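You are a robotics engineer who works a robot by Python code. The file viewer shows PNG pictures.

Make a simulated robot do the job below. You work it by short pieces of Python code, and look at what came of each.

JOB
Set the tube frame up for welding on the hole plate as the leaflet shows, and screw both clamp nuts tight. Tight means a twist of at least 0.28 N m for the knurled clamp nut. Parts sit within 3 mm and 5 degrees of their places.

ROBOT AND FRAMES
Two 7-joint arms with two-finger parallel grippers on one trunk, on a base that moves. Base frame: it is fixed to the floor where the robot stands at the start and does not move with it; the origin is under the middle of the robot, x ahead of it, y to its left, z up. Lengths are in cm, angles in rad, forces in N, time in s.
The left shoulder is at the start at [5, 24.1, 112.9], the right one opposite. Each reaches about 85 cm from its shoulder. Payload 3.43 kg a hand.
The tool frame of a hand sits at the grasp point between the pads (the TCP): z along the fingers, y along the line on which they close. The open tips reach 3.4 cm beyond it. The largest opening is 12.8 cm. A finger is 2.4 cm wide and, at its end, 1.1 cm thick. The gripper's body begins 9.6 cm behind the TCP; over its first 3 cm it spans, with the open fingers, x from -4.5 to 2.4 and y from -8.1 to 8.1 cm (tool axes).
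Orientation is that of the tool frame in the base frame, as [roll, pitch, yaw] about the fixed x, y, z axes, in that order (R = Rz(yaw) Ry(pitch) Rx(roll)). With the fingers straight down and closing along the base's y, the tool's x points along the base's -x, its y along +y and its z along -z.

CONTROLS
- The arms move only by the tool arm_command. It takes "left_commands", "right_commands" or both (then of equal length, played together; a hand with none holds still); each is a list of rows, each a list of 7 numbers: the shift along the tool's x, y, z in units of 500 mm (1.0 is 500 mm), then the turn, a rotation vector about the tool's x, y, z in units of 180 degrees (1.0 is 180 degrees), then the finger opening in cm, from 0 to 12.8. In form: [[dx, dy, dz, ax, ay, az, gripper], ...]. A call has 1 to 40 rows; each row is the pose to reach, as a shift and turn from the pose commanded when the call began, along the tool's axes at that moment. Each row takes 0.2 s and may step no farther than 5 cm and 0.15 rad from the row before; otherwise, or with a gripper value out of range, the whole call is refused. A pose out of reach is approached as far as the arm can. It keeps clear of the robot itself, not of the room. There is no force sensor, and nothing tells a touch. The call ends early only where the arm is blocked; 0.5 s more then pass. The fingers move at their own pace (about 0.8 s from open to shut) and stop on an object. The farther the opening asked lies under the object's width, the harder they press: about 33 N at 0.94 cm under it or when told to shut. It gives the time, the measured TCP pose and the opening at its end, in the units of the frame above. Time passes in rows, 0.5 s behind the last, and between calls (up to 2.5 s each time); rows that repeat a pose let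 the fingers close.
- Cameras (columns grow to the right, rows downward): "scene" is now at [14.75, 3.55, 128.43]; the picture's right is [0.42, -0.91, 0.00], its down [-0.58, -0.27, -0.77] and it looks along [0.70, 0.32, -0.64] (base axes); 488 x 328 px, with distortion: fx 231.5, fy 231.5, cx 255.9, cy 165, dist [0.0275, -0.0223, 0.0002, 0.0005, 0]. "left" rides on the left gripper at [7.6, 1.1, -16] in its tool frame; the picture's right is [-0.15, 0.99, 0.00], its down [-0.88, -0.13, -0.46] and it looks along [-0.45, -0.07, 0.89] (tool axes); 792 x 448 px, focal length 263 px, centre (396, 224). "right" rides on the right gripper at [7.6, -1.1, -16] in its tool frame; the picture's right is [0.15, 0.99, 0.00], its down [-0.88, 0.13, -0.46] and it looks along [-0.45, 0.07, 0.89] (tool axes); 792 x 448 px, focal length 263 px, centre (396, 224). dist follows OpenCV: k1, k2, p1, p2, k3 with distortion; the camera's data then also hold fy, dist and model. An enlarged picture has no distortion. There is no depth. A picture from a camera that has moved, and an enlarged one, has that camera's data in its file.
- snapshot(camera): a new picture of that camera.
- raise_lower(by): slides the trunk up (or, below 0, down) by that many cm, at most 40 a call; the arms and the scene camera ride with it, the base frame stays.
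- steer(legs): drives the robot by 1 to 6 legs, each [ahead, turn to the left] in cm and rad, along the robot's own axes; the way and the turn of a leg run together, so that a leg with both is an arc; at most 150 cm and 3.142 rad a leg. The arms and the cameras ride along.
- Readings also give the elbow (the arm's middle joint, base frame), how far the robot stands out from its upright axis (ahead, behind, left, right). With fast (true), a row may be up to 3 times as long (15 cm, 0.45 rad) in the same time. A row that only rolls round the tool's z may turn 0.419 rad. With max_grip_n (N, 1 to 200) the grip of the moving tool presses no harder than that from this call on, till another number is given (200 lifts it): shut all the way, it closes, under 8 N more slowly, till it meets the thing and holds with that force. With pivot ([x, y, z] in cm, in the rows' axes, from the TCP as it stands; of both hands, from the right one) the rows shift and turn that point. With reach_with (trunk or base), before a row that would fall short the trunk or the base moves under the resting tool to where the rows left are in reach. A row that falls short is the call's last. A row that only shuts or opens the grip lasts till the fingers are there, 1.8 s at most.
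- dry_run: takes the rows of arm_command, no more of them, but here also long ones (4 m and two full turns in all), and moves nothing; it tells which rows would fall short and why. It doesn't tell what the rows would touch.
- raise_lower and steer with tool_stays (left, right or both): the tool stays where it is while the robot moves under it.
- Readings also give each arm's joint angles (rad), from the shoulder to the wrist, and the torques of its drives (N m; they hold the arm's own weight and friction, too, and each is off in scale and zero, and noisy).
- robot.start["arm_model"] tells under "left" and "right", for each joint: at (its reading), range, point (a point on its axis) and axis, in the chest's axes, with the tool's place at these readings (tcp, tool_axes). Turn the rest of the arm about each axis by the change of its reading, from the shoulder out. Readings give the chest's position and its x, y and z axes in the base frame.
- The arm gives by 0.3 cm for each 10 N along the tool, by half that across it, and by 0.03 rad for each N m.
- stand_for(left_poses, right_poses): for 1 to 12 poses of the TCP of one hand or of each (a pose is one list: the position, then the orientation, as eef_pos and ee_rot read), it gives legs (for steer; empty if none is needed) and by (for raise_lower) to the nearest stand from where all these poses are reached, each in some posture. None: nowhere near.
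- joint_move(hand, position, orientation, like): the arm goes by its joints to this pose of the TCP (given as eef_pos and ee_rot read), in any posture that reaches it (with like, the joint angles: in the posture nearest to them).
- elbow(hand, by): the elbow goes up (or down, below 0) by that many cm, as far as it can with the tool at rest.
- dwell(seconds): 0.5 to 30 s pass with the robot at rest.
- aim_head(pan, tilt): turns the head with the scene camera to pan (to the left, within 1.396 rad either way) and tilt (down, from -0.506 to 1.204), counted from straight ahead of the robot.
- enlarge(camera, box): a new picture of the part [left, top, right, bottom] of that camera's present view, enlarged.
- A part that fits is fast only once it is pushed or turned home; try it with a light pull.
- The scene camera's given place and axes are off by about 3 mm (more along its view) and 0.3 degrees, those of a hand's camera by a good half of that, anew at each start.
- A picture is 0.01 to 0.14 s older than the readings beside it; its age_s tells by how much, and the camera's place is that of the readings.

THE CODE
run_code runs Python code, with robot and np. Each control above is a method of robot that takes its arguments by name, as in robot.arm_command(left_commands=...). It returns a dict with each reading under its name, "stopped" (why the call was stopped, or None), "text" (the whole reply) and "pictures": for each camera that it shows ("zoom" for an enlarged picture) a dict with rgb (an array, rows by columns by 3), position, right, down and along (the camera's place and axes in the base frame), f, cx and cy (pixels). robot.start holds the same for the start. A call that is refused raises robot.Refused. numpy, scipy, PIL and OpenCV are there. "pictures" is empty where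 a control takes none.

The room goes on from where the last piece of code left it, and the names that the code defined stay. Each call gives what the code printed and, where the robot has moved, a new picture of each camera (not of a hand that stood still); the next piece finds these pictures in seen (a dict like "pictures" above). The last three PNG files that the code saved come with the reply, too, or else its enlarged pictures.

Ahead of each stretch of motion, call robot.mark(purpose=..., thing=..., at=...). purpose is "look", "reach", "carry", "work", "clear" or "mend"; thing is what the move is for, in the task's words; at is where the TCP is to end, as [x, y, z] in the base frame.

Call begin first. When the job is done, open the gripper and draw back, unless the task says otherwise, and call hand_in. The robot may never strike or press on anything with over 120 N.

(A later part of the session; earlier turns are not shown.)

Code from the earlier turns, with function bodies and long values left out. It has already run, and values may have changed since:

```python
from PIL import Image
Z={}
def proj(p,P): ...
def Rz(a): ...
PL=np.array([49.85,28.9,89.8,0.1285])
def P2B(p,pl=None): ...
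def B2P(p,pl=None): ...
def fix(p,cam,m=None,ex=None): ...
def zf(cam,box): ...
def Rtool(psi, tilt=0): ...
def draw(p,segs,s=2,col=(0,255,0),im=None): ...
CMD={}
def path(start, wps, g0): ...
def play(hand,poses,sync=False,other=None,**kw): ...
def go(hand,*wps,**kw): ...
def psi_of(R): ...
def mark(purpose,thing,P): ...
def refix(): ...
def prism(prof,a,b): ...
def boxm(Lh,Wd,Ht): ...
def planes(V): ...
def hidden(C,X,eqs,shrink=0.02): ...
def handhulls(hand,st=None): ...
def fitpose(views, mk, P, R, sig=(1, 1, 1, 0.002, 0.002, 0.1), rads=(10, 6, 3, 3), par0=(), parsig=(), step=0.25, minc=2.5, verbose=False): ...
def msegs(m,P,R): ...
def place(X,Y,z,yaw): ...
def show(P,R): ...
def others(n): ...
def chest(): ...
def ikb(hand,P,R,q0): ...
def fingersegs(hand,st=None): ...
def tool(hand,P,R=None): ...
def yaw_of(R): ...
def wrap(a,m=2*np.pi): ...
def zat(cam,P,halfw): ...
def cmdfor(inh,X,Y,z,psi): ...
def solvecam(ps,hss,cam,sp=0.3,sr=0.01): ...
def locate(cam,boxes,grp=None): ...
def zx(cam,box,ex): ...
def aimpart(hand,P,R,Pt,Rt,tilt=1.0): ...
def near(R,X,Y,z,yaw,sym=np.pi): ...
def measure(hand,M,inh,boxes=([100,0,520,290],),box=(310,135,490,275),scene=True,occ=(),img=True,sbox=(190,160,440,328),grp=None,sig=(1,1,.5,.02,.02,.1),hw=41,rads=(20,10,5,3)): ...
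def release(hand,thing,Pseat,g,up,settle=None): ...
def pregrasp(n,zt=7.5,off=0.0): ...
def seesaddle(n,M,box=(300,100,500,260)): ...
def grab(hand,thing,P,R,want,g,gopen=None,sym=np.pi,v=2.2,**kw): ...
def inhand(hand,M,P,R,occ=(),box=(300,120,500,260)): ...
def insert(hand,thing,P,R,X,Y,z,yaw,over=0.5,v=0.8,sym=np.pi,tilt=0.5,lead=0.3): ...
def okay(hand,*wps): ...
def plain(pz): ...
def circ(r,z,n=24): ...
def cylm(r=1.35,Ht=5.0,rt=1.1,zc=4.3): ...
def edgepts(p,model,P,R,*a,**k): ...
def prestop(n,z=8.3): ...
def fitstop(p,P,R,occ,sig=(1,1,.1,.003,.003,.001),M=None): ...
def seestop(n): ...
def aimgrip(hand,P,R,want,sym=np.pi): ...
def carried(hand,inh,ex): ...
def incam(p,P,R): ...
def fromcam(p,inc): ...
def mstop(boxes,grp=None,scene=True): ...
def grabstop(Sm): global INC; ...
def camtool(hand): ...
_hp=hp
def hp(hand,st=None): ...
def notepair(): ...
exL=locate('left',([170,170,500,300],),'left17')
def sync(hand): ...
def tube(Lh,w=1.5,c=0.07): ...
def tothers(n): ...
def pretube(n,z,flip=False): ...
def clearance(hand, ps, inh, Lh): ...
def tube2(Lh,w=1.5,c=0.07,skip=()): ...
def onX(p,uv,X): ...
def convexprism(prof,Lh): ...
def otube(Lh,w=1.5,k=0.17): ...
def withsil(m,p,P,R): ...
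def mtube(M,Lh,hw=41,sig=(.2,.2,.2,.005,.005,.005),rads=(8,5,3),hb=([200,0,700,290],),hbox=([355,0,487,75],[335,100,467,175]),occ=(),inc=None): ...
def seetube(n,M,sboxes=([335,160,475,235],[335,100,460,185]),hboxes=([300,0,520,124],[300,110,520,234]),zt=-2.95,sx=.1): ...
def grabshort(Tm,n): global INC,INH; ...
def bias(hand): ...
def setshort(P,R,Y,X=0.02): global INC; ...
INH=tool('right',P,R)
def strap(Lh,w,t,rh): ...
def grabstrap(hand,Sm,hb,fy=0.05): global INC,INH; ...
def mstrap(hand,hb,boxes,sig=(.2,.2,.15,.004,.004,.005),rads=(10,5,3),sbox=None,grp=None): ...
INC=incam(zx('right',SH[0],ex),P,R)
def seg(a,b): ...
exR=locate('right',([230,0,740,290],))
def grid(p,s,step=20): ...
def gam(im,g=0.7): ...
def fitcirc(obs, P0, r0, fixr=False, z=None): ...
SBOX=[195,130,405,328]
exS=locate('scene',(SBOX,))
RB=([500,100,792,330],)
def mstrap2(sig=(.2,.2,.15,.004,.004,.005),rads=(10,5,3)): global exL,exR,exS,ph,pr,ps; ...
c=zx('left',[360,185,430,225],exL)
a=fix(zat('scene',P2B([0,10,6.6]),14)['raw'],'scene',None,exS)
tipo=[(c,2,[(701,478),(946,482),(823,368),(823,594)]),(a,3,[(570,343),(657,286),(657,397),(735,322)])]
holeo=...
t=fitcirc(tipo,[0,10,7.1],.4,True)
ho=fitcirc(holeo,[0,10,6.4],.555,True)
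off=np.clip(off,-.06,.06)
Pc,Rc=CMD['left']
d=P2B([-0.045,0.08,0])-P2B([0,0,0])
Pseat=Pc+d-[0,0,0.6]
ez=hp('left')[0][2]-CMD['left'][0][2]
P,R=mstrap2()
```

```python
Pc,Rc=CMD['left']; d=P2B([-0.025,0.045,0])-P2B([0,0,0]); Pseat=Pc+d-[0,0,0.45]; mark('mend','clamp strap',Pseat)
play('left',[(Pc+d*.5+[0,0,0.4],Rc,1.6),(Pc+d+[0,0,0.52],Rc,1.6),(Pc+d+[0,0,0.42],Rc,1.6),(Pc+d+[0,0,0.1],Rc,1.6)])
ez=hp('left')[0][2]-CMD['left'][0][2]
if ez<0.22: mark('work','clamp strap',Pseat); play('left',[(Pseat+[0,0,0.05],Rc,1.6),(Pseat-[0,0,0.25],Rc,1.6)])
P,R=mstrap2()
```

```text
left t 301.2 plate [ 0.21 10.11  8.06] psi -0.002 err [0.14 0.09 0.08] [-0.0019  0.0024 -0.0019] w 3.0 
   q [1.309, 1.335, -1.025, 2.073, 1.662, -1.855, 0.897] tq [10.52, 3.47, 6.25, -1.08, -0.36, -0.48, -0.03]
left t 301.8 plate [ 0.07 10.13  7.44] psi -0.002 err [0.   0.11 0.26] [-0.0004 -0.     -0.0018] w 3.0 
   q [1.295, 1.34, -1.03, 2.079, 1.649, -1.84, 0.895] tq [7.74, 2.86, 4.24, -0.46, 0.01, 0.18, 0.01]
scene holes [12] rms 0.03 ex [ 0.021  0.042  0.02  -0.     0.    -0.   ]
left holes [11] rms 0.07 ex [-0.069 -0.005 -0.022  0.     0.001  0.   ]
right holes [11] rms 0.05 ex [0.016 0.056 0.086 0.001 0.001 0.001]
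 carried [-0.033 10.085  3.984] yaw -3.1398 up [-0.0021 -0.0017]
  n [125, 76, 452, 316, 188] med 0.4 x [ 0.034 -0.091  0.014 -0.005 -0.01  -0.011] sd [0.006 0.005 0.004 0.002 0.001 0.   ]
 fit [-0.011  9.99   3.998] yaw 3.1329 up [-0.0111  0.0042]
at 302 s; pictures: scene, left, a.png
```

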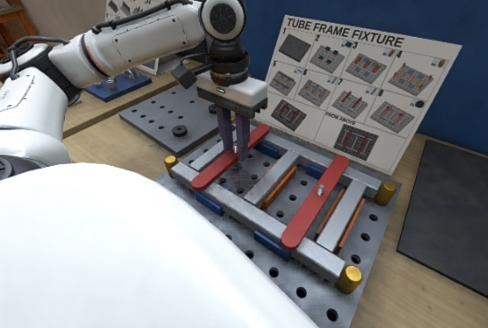

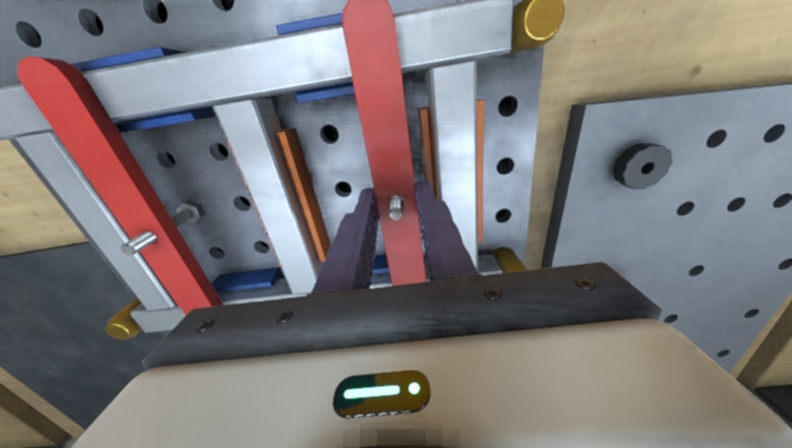

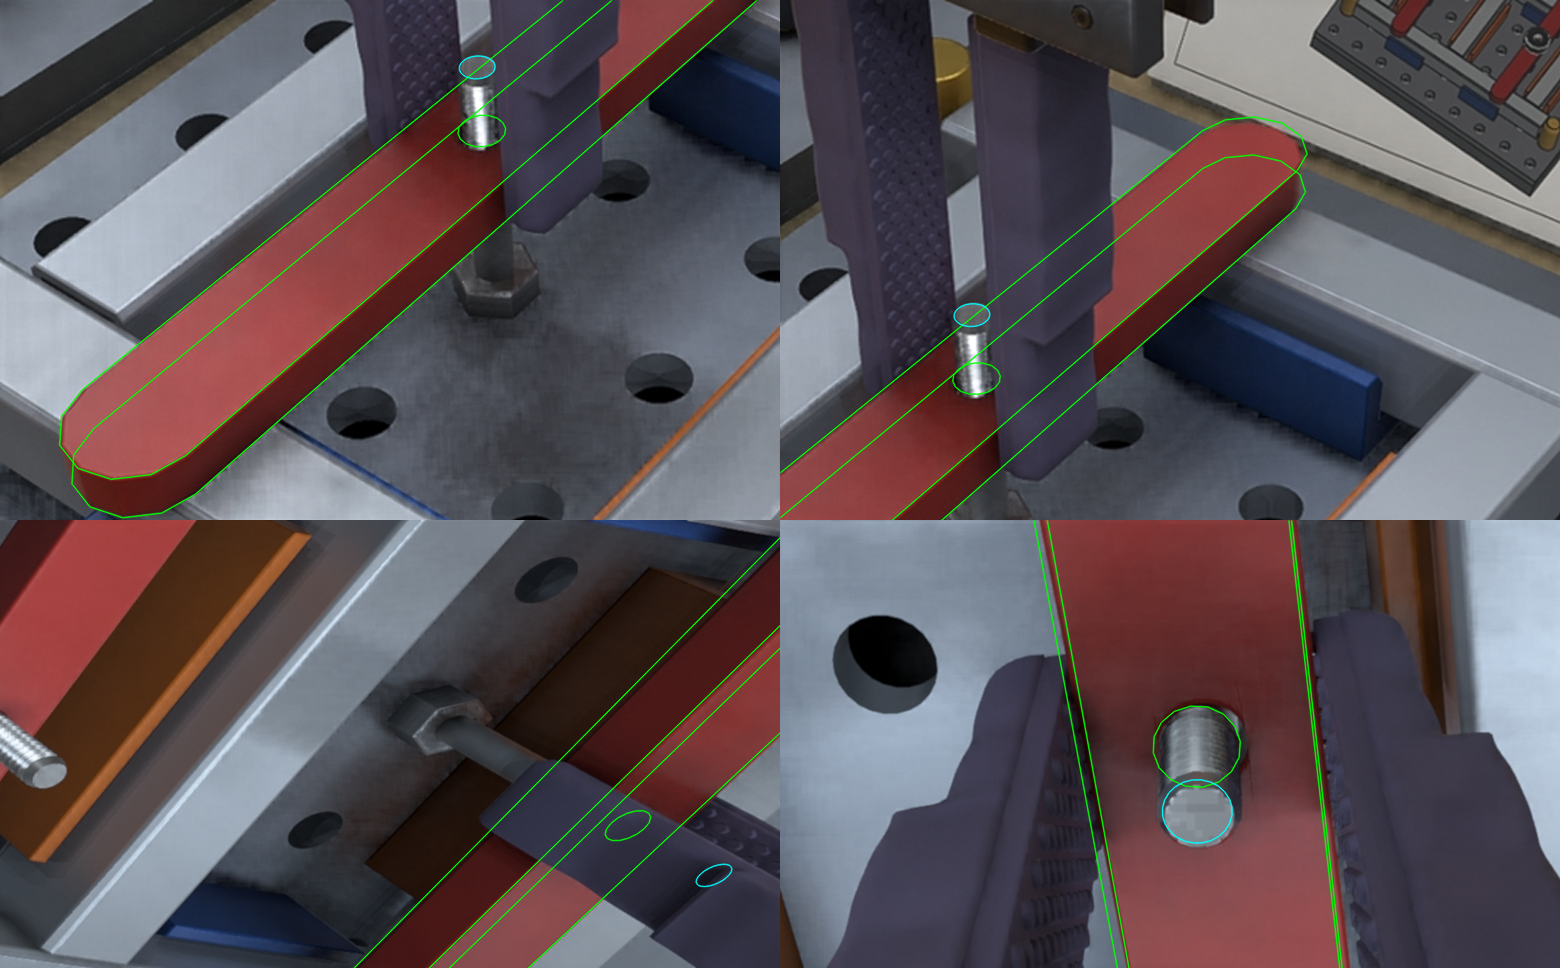

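```python
print([ (round(j['at'],2),j['range']) for j in robot.start['arm_model']['left']['joints']] if 'joints' in robot.start['arm_model']['left'] else robot.start['arm_model']['left'])
NP=[np.array([1.94,32.32,0.47]),np.array([16.2,32.35,.47])]
def zatx(cam,Pp,hw,ex): return fix(zat(cam,P2B(Pp),hw)['raw'],cam,None,ex)
sn=[zatx('scene',x-[0,0,1],16,exS) for x in NP]; ln=zatx('left',NP[0]-[0,0,1],66,exL)
Image.fromarray(gam(np.hstack([draw(p,[],1.6)[:500] for p in sn]),.6)).save('a.png'); Image.fromarray(gam(draw(ln,[],2),.6)).save('b.png')
Image.fromarray(gam(np.hstack([draw(p,[],1)[:440] for p in Z['l25_n']]),.6)).save('c.png')
```

```text
{'at': [-0.20089, 2.3637, 0.51487, 1.37288, 2.32321, -1.87309, 0.21677], 'range': [[-1.15192, 2.96706], [-0.40143, 2.56563], [-2.56563, 2.56563], [0.03491, 2.51327], [-2.86234, 2.86234], [-2.00713, 2.00713], [-3.00197, 3.00197]], 'point': [[5.0, 17.68, 0.0], [5.0, 24.12, 0.0], [6.32, 30.64, 6.49], [11.25, 45.17, 21.97], [20.11, 44.71, 26.15], [39.12, 40.5, 32.25], [39.12, 40.5, 26.75]], 'axis': [[0.0, -1.0, 0.0], [0.9799, 0.0, -0.1995], [-0.1421, -0.7018, -0.6981], [0.3607, 0.62, -0.6968], [-0.9317, 0.206, -0.2991], [-0.2159, -0.9764, 0.0001], [-0.0014, 0.0004, 1.0]], 'slides': [False, False, False, False, False, False, False], 'tcp': [39.15, 40.49, 8.65], 'tool_axes': [[-1.0, 0.0008, -0.0014], [0.0008, 1.0, -0.0004], [0.0014, -0.0004, -1.0]]}
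at 302 s; pictures: a.png, b.png, c.png
```

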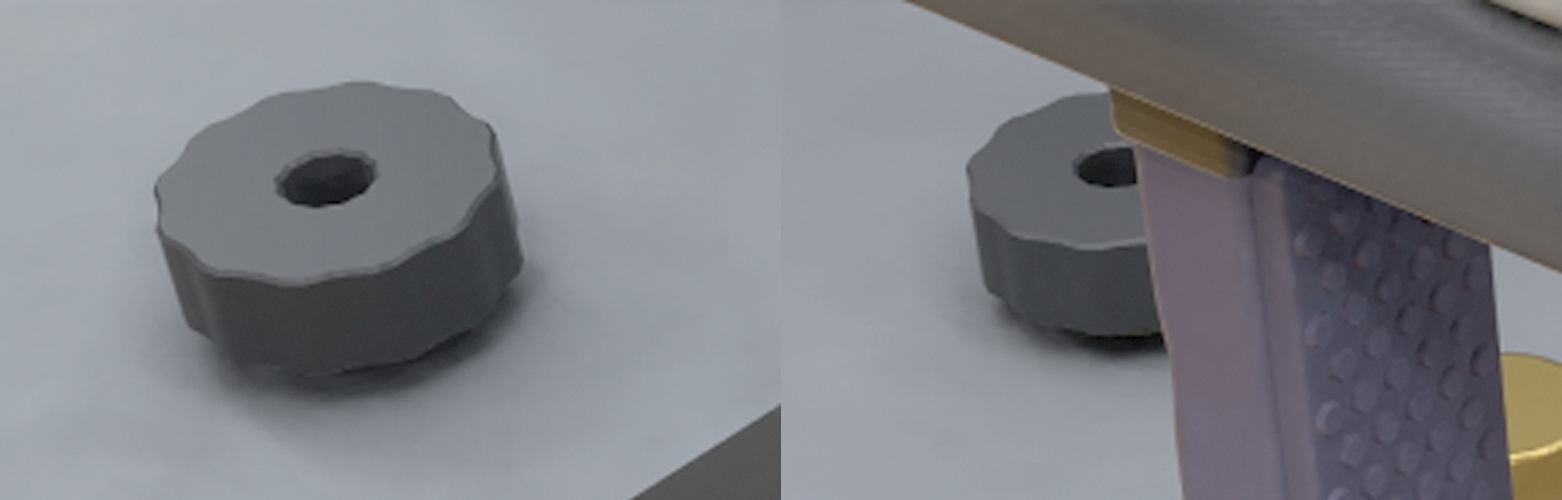

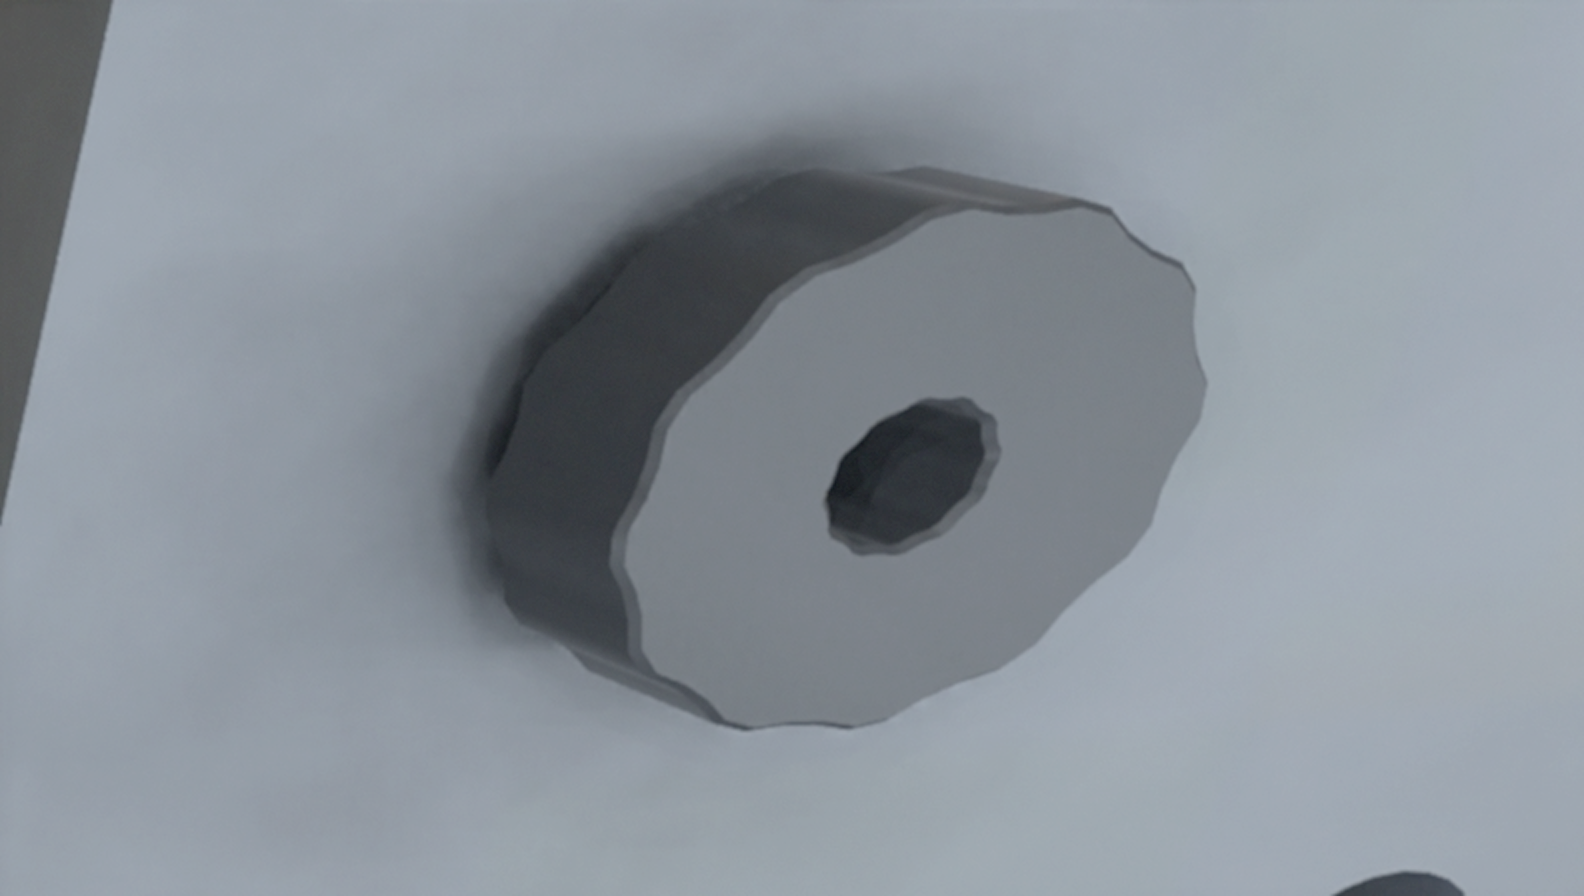

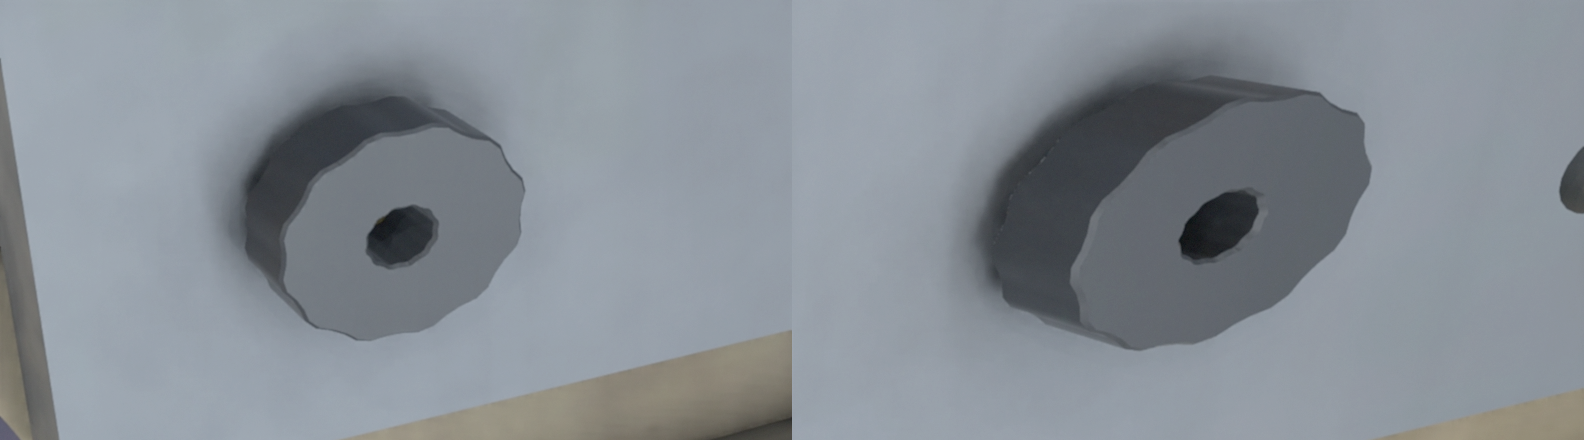

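```python
def nutm(Ro=2.03,Ri=1.95,Hb=1.5,rh=0.56):
    a=(np.arange(48)-0.5)*np.pi/24; r=np.where(np.arange(48)%4<2,Ro,Ri)   # a lobe is centred on the x axis
    ring=lambda r,z:np.c_[r*np.cos(a),r*np.sin(a),np.full(48,z)]
    loop=lambda V:[(V[i],V[(i+1)%48]) for i in range(48)]
    E=loop(ring(r,-0.04))+loop(ring(r,-Hb+0.04))+circ(rh,0)
    return dict(E=np.array(E),H=[np.vstack([ring(np.full(48,Ri-.03),-0.06),ring(np.full(48,Ri-.03),-Hb+0.06)])])
def nutfit(views,P,yaws=None,free=False,sig=(.5,.5,.3,.002,.002,.1),rads=(14,8,4,3)):
    best=None
    for y in (np.arange(4)*np.pi/24 if yaws is None else yaws):
        Pn,Rn=fitpose(views,MN,P,Rz(y),sig=sig,rads=rads,step=.06)
        sc=0;n=0
        for p,oc in views:
            X,uv,nn,c=edgepts(p,MN,Pn,Rn,oc,4,.06,2.5)
            if len(X): e=((proj(p,X@Rn.T+Pn)-uv)*nn).sum(1); sc+=np.exp(-(e/.8)**2).sum(); n+=len(X)
        if best is None or sc>best[0]: best=(sc,n,Pn,Rn)
    return best[2],best[3]
MN=nutm()
V1=[(sn[0],[]),(ln,[]),(Z['l25_n'][0],[]),(Z['s25_n'][0],[])]; V2=[(Z['l25_n'][1],[]),(Z['s25_n'][1],[])]
N1=nutfit(V1,P2B([1.9,32.3,0.4])); print(show(*N1))
P_,R_,par=fitpose(V1,nutm,*N1,sig=(.3,.3,.3,.002,.002,.05),rads=(10,6,4,3),par0=(2.03,1.95,1.5,.56),parsig=(.2,.2,.3,.1),step=.06,verbose=True); print(show(P_,R_),par)
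MN=nutm(*par); N1=(P_,R_); N2=nutfit(V2,P2B([16.2,32.35,0.4])); print(show(*N2))
Image.fromarray(gam(np.vstack([np.hstack([draw(ln,msegs(MN,*N1),1)[:440,:780],draw(sn[0],msegs(MN,*N1),1.6)[:440,:780]]),np.hstack([draw(V2[0][0],msegs(MN,*N2),1)[:440,:780],draw(V2[1][0],msegs(MN,*N2),1.6)[:440,:780]])]),.6)).save('a.png')
```

```text
[ 1.857 32.256  0.459] yaw 0.1340 up [ 0.0005 -0.008 ]
  n [333, 203, 320, 332] med 0.38 x [-5.000e-03  2.600e-02 -1.300e-02 -2.000e-03  1.000e-03  1.000e-03
  2.042e+00  1.958e+00  1.383e+00  5.930e-01] sd [0.002 0.002 0.002 0.001 0.001 0.003 0.002 0.003 0.004 0.003]
[ 1.855 32.282  0.446] yaw 0.1347 up [ 0.0019 -0.0065] [2.04191095 1.95767302 1.38302947 0.5929805 ]
[16.291 32.395  0.437] yaw 0.0444 up [-0.0043 -0.0006]
at 302 s; pictures: a.png
```

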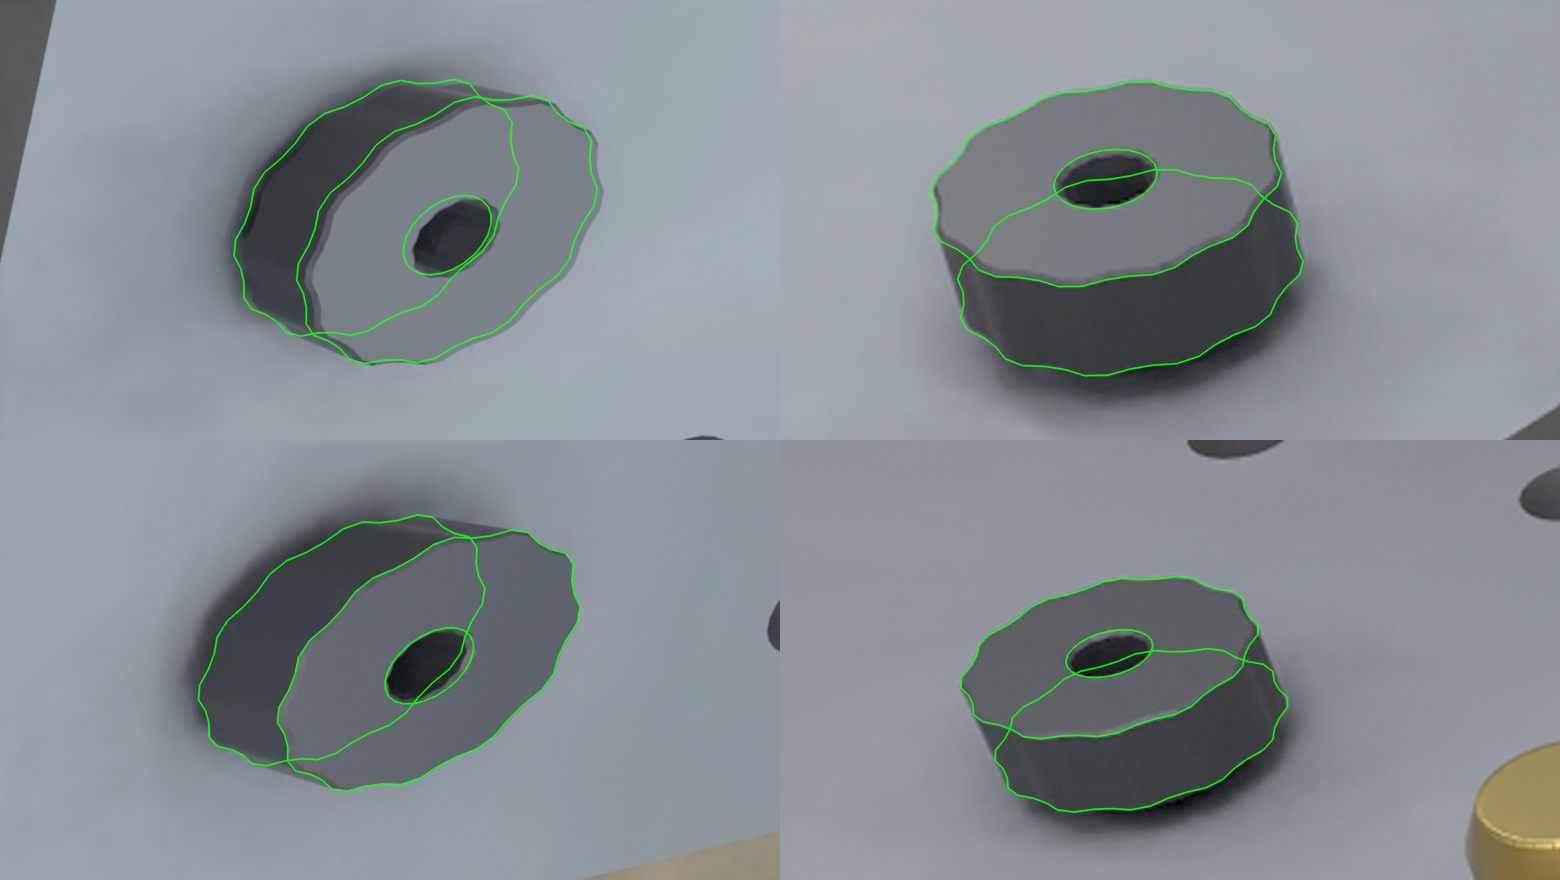

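```python
MN=nutm(2.035,1.955,1.39,0.57)
Pc,Rc=CMD['left']; Pseat=Pc+[0,0,0.22]
Ph=N1[0]+[0,0,1.85+4.0]; Rh=Rtool(yaw_of(N1[1])+np.pi/12+np.pi/6)
wps=[dict(P=Pseat+[0,0,6],v=3.5,r=2.5),dict(P=Ph+[0,0,3.5],R=Rh,g=5.8,r=4),dict(P=Ph,v=2.5)]
ps=[(Pseat,Rc,1.6),(Pseat,Rc,4.6)]+path((Pseat,Rc),wps,4.6)
print(np.array([np.r_[B2P(x[0]),psi_of(x[1]),x[2]] for x in ps]).round(2)); okay('left',*wps)
mark('clear','clamp strap',Pseat+[0,0,5]); play('left',ps[:2])
mark('reach','knurled clamp nut',Ph); play('left',ps[2:])
```

```text
[[ 0.07 10.03  7.4  -0.    1.6 ]
 [ 0.07 10.03  7.4  -0.    4.6 ]
 [ 0.07 10.03  8.44 -0.    4.6 ]
 [ 0.07 10.03 10.98 -0.    4.6 ]
 [ 0.19 11.5  13.03  0.06  4.67]
 [ 0.43 14.54 12.67  0.19  4.84]
 [ 0.68 17.71 12.15  0.32  5.01]
 [ 0.94 20.87 11.64  0.45  5.18]
 [ 1.19 24.04 11.13  0.58  5.36]
 [ 1.45 27.2  10.62  0.71  5.53]
 [ 1.68 30.09 10.04  0.84  5.7 ]
 [ 1.81 31.69  9.23  0.92  5.8 ]
 [ 1.86 32.28  7.19  0.92  5.8 ]
 [ 1.86 32.28  6.3   0.92  5.8 ]]
left t 302.8 plate [-0.02  9.94  7.23] psi -0.001 err [-0.09 -0.09 -0.16] [-0.0005 -0.0002 -0.001 ] w 4.59 
   q [1.292, 1.342, -1.03, 2.08, 1.648, -1.836, 0.895] tq [9.4, 2.57, 4.88, -0.29, 0.08, -0.04, 0.02]
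left t 305.8 plate [ 1.91 32.3   6.08] psi 0.921 err [ 0.06  0.02 -0.21] [-0.0049 -0.0016  0.0011] w 5.81 
   q [1.192, 1.634, -1.035, 1.583, 1.599, -1.728, 1.044] tq [7.18, 4.57, 5.51, 0.05, 0.04, -0.08, 0.04]
at 306 s; pictures: scene, left
```

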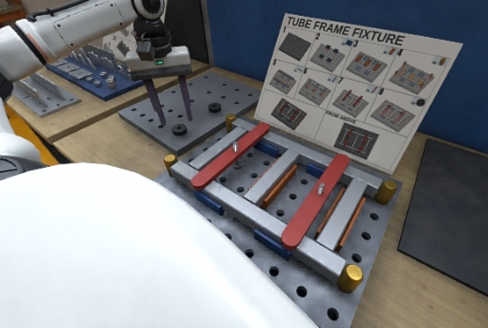

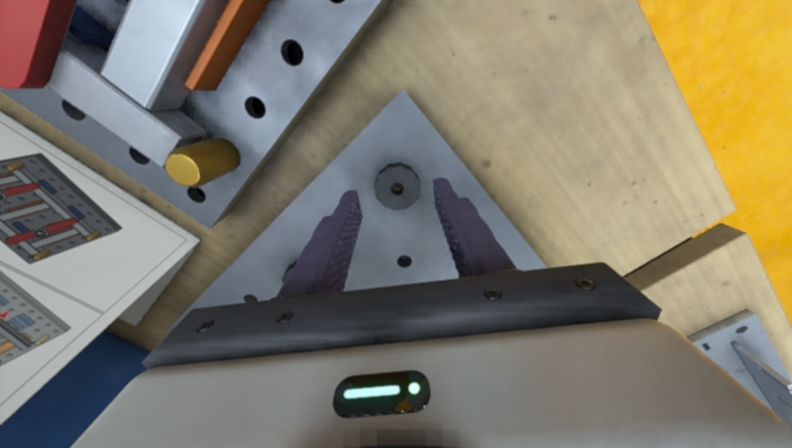

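```python
exS=locate('scene',(SBOX,))
NB=[331,152,463,227]
ph=zf('left',NB); s=zatx('scene',B2P(N1[0])-[0,0,.5],20,exS)
P,R=fitpose([(ph,handhulls('left'))],MN,*N1,sig=(.4,.4,.4,.002,.002,.05),rads=(14,8,4,3),step=.05,verbose=True); print(show(P,R),tool('left',P).round(3))
P,R=fitpose([(ph,handhulls('left')),(s,handhulls('left'))],MN,P,R,sig=(.4,.4,.4,.002,.002,.05),rads=(8,4,3),step=.05,verbose=True); print(show(P,R),tool('left',P).round(3))
Image.fromarray(gam(np.hstack([draw(ph,msegs(MN,P,R)+fingersegs('left'),1)[:440,:780],draw(s,msegs(MN,P,R),1.6)[:440,:780]]),.6)).save('a.png')
print(_hp('left')[0]-hp('left')[0],hp('left')[0]-CMD['left'][0])
```

```text
scene holes [15] rms 0.06 ex [-0.005  0.066 -0.031  0.001  0.001 -0.   ]
  n [385] med 0.15 x [ 0.034  0.055  0.069 -0.001 -0.001 -0.   ] sd [0.003 0.004 0.013 0.002 0.002 0.003]
[ 1.896 32.333  0.515] yaw 0.1347 up [ 0.0005 -0.0058] [-0.033  0.059  5.569]
  n [400, 415] med 0.34 x [ 0.022  0.025 -0.121  0.001 -0.002 -0.002] sd [0.002 0.003 0.004 0.001 0.001 0.003]
[ 1.922 32.354  0.394] yaw 0.1328 up [-0.0013 -0.0066] [-0.066  0.053  5.69 ]
[-0.01355894 -0.0518838   0.2070287 ] [ 0.05680723  0.02302563 -0.21112443]
at 306 s; pictures: a.png
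```

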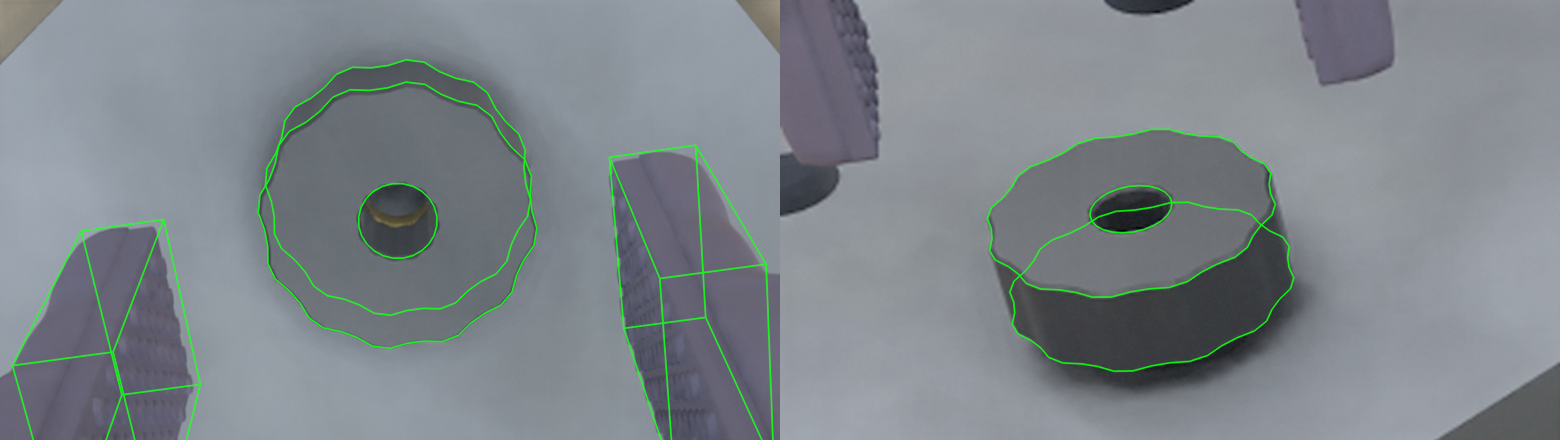

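```python
NB=[331,172,463,247]
def innut(P,R,sig=(.3,.3,.15,.002,.002,.05),rads=(14,8,4,3),name='a.png'):
    ph=zf('left',NB); P,R=fitpose([(ph,handhulls('left'))],MN,P,R,sig=sig,rads=rads,step=.05)
    t=tool('left',P,R); print('  nut',show(P,R),'in tool',t[0].round(3),'turn %.3f'%wrap(yaw_of(R)-psi_of(hp('left')[1])-PL[3]-np.pi/12,np.pi/6))
    Image.fromarray(gam(draw(ph,msegs(MN,P,R)+fingersegs('left'),1.5),.6)).save(name); return P,R,ph
def grabnut(P,R,t0):
    global INH,INC
    Pc,Rc=CMD['left']; Rn=Rtool(psi_of(Rc)+PL[3]+wrap(yaw_of(R)-psi_of(hp('left')[1])-PL[3]-np.pi/12,np.pi/6))
    Pn=Pc+Rc@(np.array(t0)-[0,0.04,1.85]); mark('reach','knurled clamp nut',Pn)
    go('left',dict(P=Pn,R=Rn,v=1.8,g=5.2))
    Pt,Rt=hp('left'); P,R,ph=innut(Pt+Rt@np.array([0,.04,1.85]),R,name='b.png'); t=tool('left',P)
    dx=np.array([t[0],0,0]) if abs(t[0])>0.035 else np.zeros(3); Pn=Pn+Rn@dx
    play('left',([(Pn,Rn,4.8)] if dx.any() else [])+[(Pn,Rn,2.6)])
    Pt,Rt=hp('left'); P,R,ph=innut(Pt+Rt@np.array([0,.04,t[2]]),R); INH=tool('left',P,R); INC=incam(ph,P,R); return P,R
P,R=grabnut(P,R,[-0.05,0.055,5.65])
```

```text
left t 307.2 plate [ 2.02 32.5   2.42] psi 0.919 err [ 0.15  0.17 -0.07] [-0.0041  0.0009  0.0023] w 5.71 
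   q [1.129, 1.646, -1.098, 1.59, 1.607, -1.602, 1.038] tq [6.49, 5.44, 5.22, -0.16, 0.08, 0.03, -0.02]
  nut [ 2.042 32.57   0.223] yaw 0.1351 up [ 0.0004 -0.0078] in tool [-0.074  0.027  2.201] turn 0.001
left t 308.0 plate [ 2.02 32.5   2.41] psi 0.919 err [ 0.1   0.11 -0.08] [-0.004   0.0012  0.002 ] w 3.8 
   q [1.127, 1.646, -1.098, 1.59, 1.607, -1.602, 1.038] tq [6.64, 5.89, 5.48, 0.0, 0.08, 0.06, 0.01]
  nut [ 2.083 32.556  0.215] yaw 0.1368 up [ 0.0008 -0.0076] in tool [-0.09  -0.019  2.198] turn 0.003
at 308 s; pictures: scene, left, b.png, a.png
```

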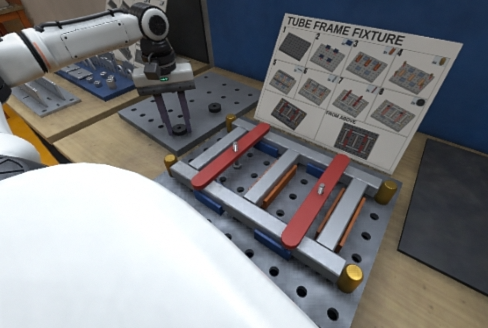

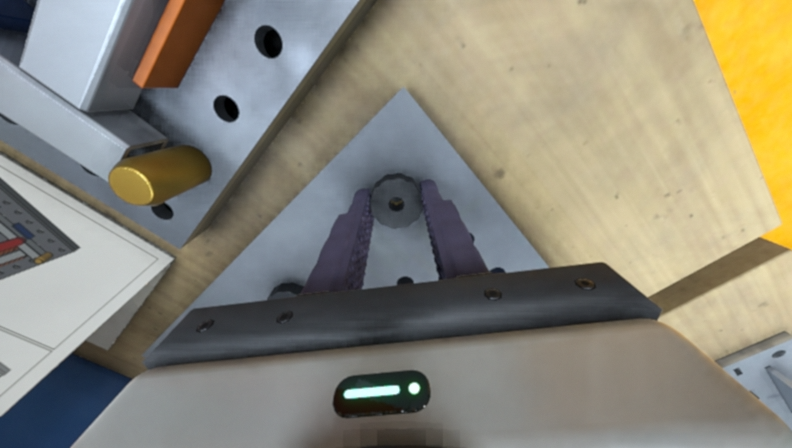

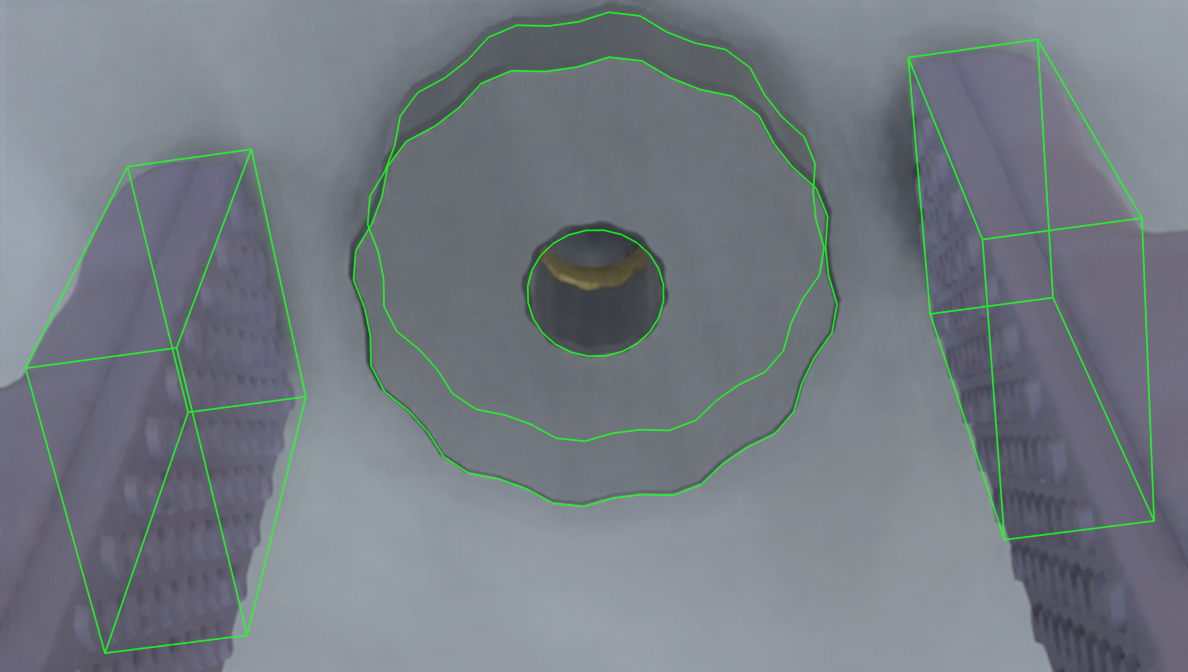

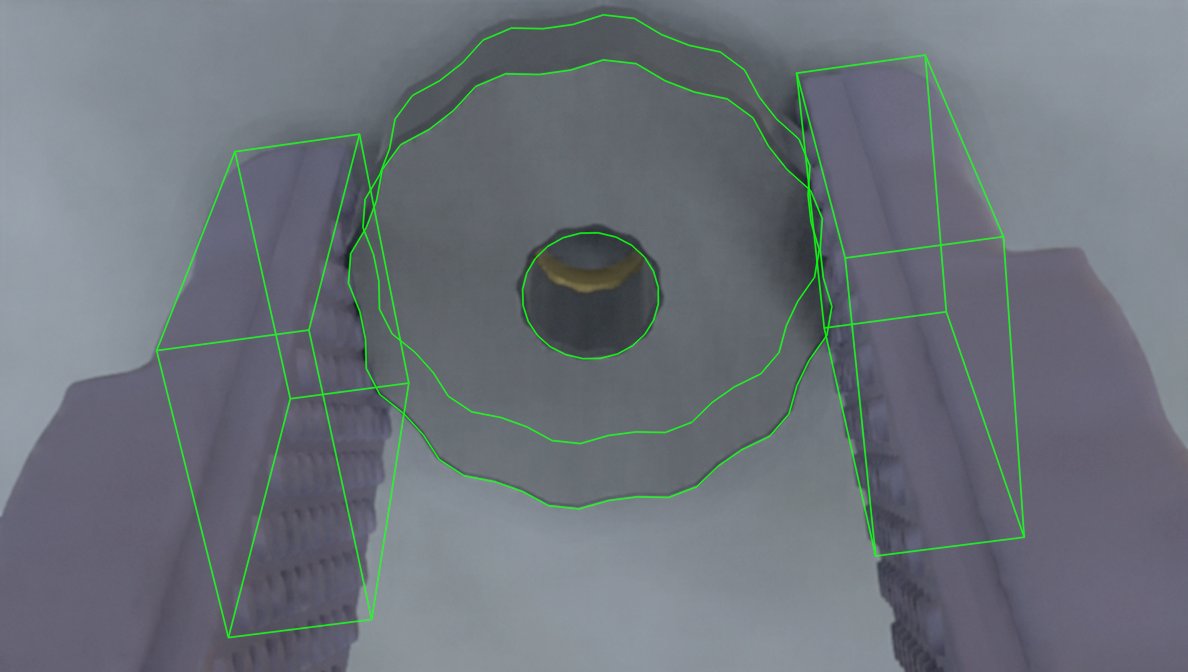

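```python
Pt,Rt=hp('left'); INH=(np.array([0.0,-0.01,1.98]),Rt.T@Rz(yaw_of(R))); INC=incam(zf('left',NB),Pt+Rt@INH[0],Rt@INH[1])
Pt,Rt=cmdfor(INH,0,-10,9.75,1.27); Pc,Rc=CMD['left']
wps=[dict(P=Pc+[0,0,11],r=6),dict(P=Pt+[0,0,1.8],R=Rt,r=2),dict(P=Pt,v=1.5)]
ps=path(CMD['left'],wps,2.6); print(np.array([np.r_[B2P(x[0]),psi_of(x[1])] for x in ps]).round(2)); okay('left',*wps)
mark('carry','knurled clamp nut',Pt); play('left',ps)
```

```text
[[ 1.920e+00  3.239e+01  3.520e+00  9.200e-01]
 [ 1.920e+00  3.239e+01  6.010e+00  9.200e-01]
 [ 1.910e+00  3.219e+01  9.810e+00  9.200e-01]
 [ 1.800e+00  2.979e+01  1.286e+01  9.300e-01]
 [ 1.620e+00  2.585e+01  1.350e+01  9.700e-01]
 [ 1.440e+00  2.183e+01  1.350e+01  1.010e+00]
 [ 1.250e+00  1.780e+01  1.351e+01  1.040e+00]
 [ 1.070e+00  1.378e+01  1.351e+01  1.070e+00]
 [ 8.900e-01  9.750e+00  1.351e+01  1.110e+00]
 [ 7.100e-01  5.730e+00  1.352e+01  1.140e+00]
 [ 5.200e-01  1.710e+00  1.352e+01  1.170e+00]
 [ 3.400e-01 -2.320e+00  1.352e+01  1.210e+00]
 [ 1.600e-01 -6.220e+00  1.353e+01  1.240e+00]
 [ 4.000e-02 -8.910e+00  1.347e+01  1.260e+00]
 [-1.000e-02 -1.000e+01  1.260e+01  1.270e+00]
 [-1.000e-02 -1.000e+01  1.173e+01  1.270e+00]]
left t 311.6 plate [-0.1  -9.91 11.72] psi 1.275 err [-0.09  0.09 -0.01] [-0.0028  0.0018  0.0047] w 3.8 
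   q [1.834, 0.747, -1.504, 1.96, 1.848, -1.721, 2.679] tq [12.6, -0.15, 5.17, -1.27, 0.03, 0.07, -0.04]
at 312 s; pictures: scene, left, 1184_zoom.png
```

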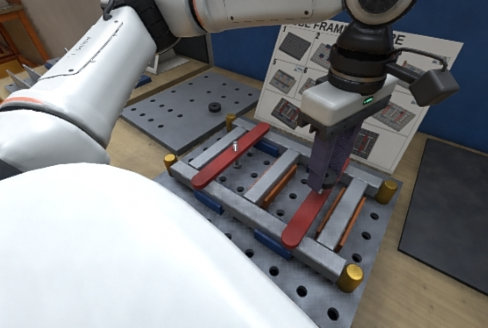

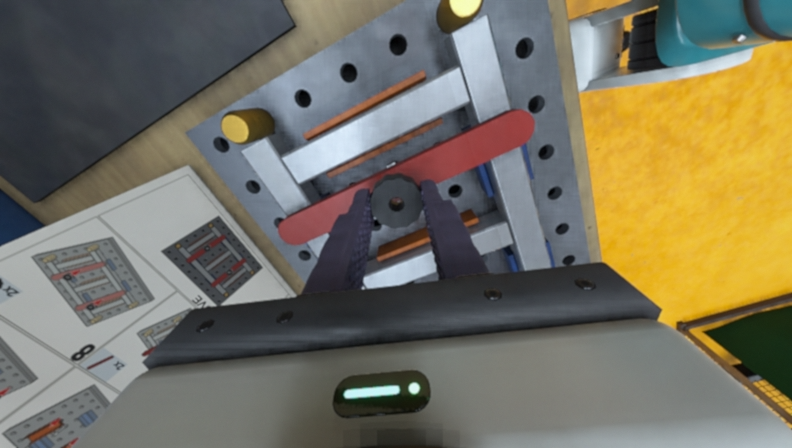

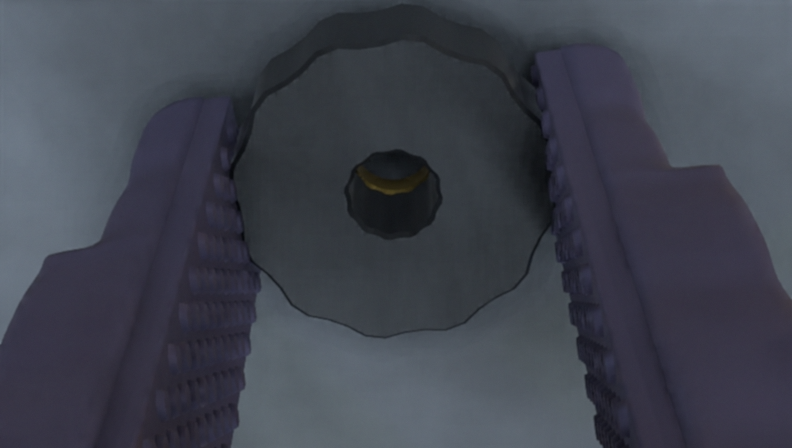

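```python
def mnut(Y,lb=([150,0,620,290],),sig=(.2,.2,.15,.004,.004,.01),rads=(8,5,3),P0=None,useL=True):
    global exS,exL,exR,pn3
    exS=locate('scene',(SBOX,)); exL=locate('left',lb); exR=locate('right',RB); oc=handhulls('left')
    ph=zx('left',[331,162,463,237],exL); P,R=fromcam(ph,INC) if P0 is None else P0; print(' carried',show(P,R))
    c=B2P(P)-[0,0,1.5]; s=zatx('scene',c,22,exS); r=zatx('right',c,45,exR); pn3=(ph,s,r)
    V=[(s,oc),(r,oc)]+([(ph,oc)] if useL else [])
    P,R=fitpose(V,MN,P,R,sig=sig,rads=rads,step=.05,verbose=True); print(' fit',show(P,R))
    st=[(P2B(np.array([0,Y,0])+u),P2B(np.array([0,Y,0])+v)) for u,v in circ(.4,7.1)+circ(.5,5.1)]
    dr=lambda p,s:draw(p,st,s,(0,255,255),draw(p,msegs(MN,P,R),s))
    Image.fromarray(gam(np.vstack([np.hstack([dr(s,1.6)[:520,:780],draw(s,[],1.6)[:520,:780]]),np.hstack([dr(p,1)[:446,6:786] for p in (r,ph)])]),.6)).save('a.png')
    return P,R
P,R=mnut(-10)
```

```text
scene holes [14] rms 0.05 ex [ 0.008  0.065 -0.011  0.001  0.    -0.   ]
left holes [13] rms 0.06 ex [-0.042 -0.1    0.031 -0.002  0.001  0.001]
right holes [10] rms 0.04 ex [0.003 0.023 0.057 0.001 0.002 0.001]
 carried [-0.099 -9.958  9.68 ] yaw 0.4920 up [ 0.0026 -0.004 ]
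  n [112, 278, 249] med 0.43 x [-0.024 -0.106  0.149  0.006  0.     0.002] sd [0.002 0.002 0.002 0.001 0.001 0.003]
 fit [ -0.136 -10.06    9.828] yaw 0.4943 up [ 0.0022 -0.01  ]
at 312 s; pictures: a.png
```

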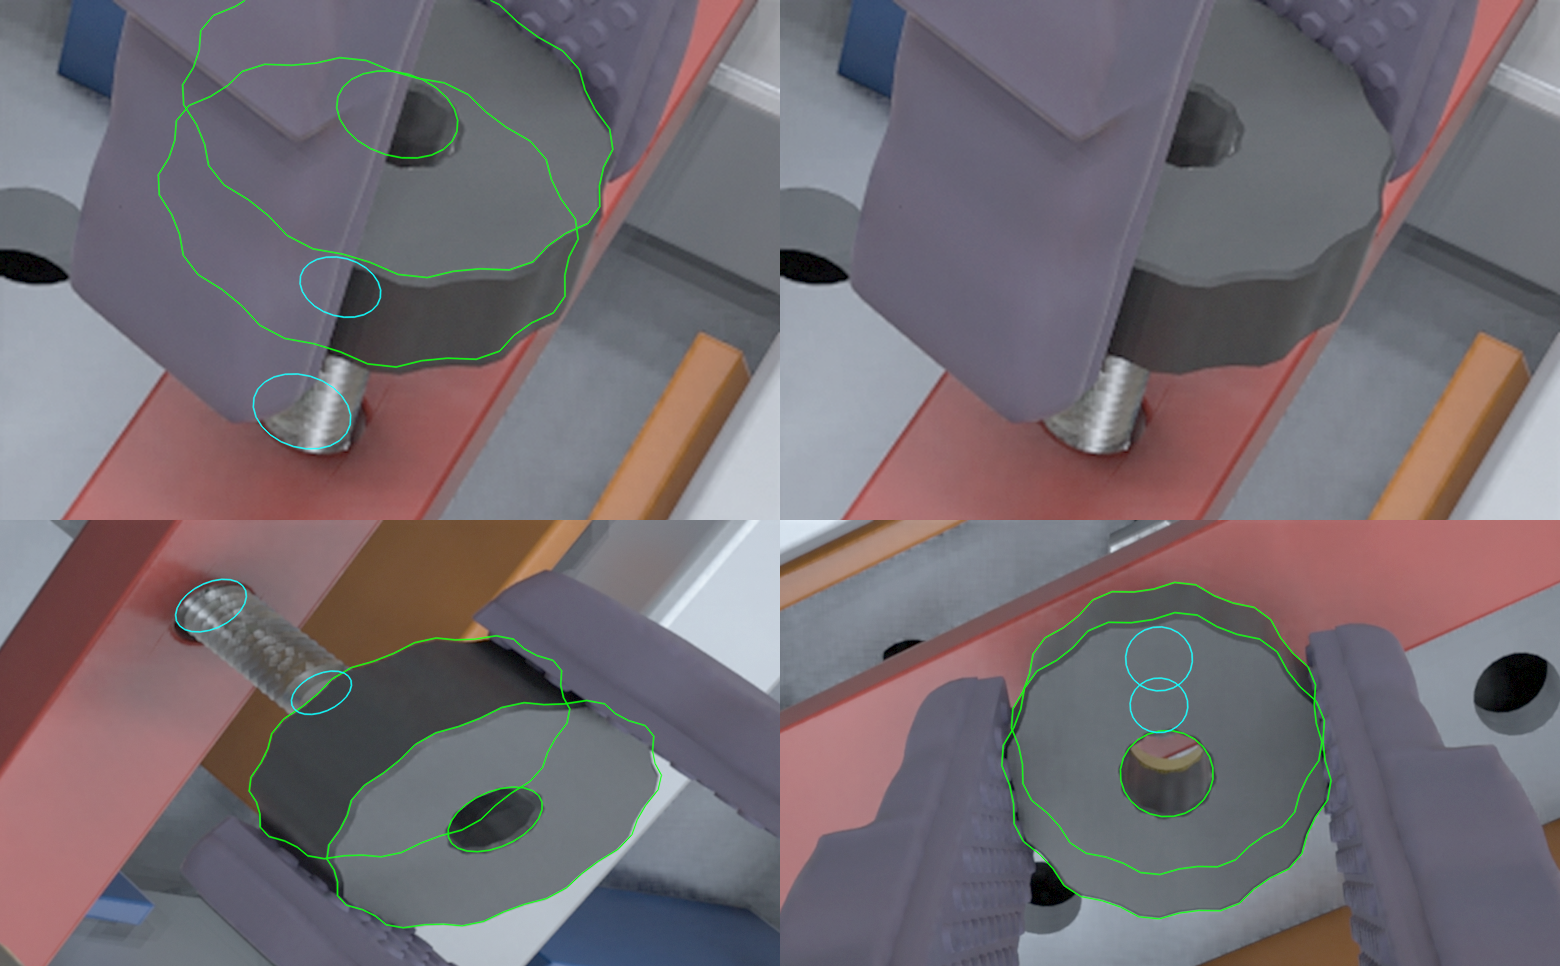

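```python
Pc,Rc=CMD['left']; d=P2B([0.115,0.05,0])-P2B([0,0,0]); Rn=Rz(0.17)@Rc; Pn=Pc+d-[0,0,1.05]
mark('work','knurled clamp nut',Pn)
play('left',[(Pc+d*.7-[0,0,0.15],Rz(0.1)@Rc,2.6),(Pc+d-[0,0,0.4],Rn,2.6),(Pc+d-[0,0,0.75],Rn,2.6),(Pn,Rn,2.6)])
P,R=mnut(-10)
```

```text
left t 312.7 plate [-0.   -9.85 10.76] psi 1.442 err [-0.11  0.1   0.08] [-0.0001  0.0016  0.0015] w 3.8 
   q [1.824, 0.749, -1.524, 1.965, 1.831, -1.7, 2.841] tq [12.78, -0.08, 5.07, -1.17, 0.02, 0.11, -0.02]
scene holes [15] rms 0.05 ex [ 0.013  0.068 -0.033  0.001  0.    -0.   ]
left holes [11] rms 0.09 ex [-0.052 -0.097 -0.014 -0.     0.     0.002]
right holes [10] rms 0.03 ex [-0.005 -0.003  0.041  0.     0.001  0.001]
 carried [ 0.021 -9.949  8.747] yaw 0.6574 up [ 0.0037 -0.0044]
  n [93, 268, 258] med 0.48 x [-0.009 -0.121  0.184  0.005 -0.004 -0.005] sd [0.002 0.002 0.002 0.001 0.002 0.003]
 fit [-3.0000e-03 -1.0067e+01  8.9310e+00] yaw 0.6524 up [-0.0007 -0.0085]
at 313 s; pictures: scene, left, a.png
```

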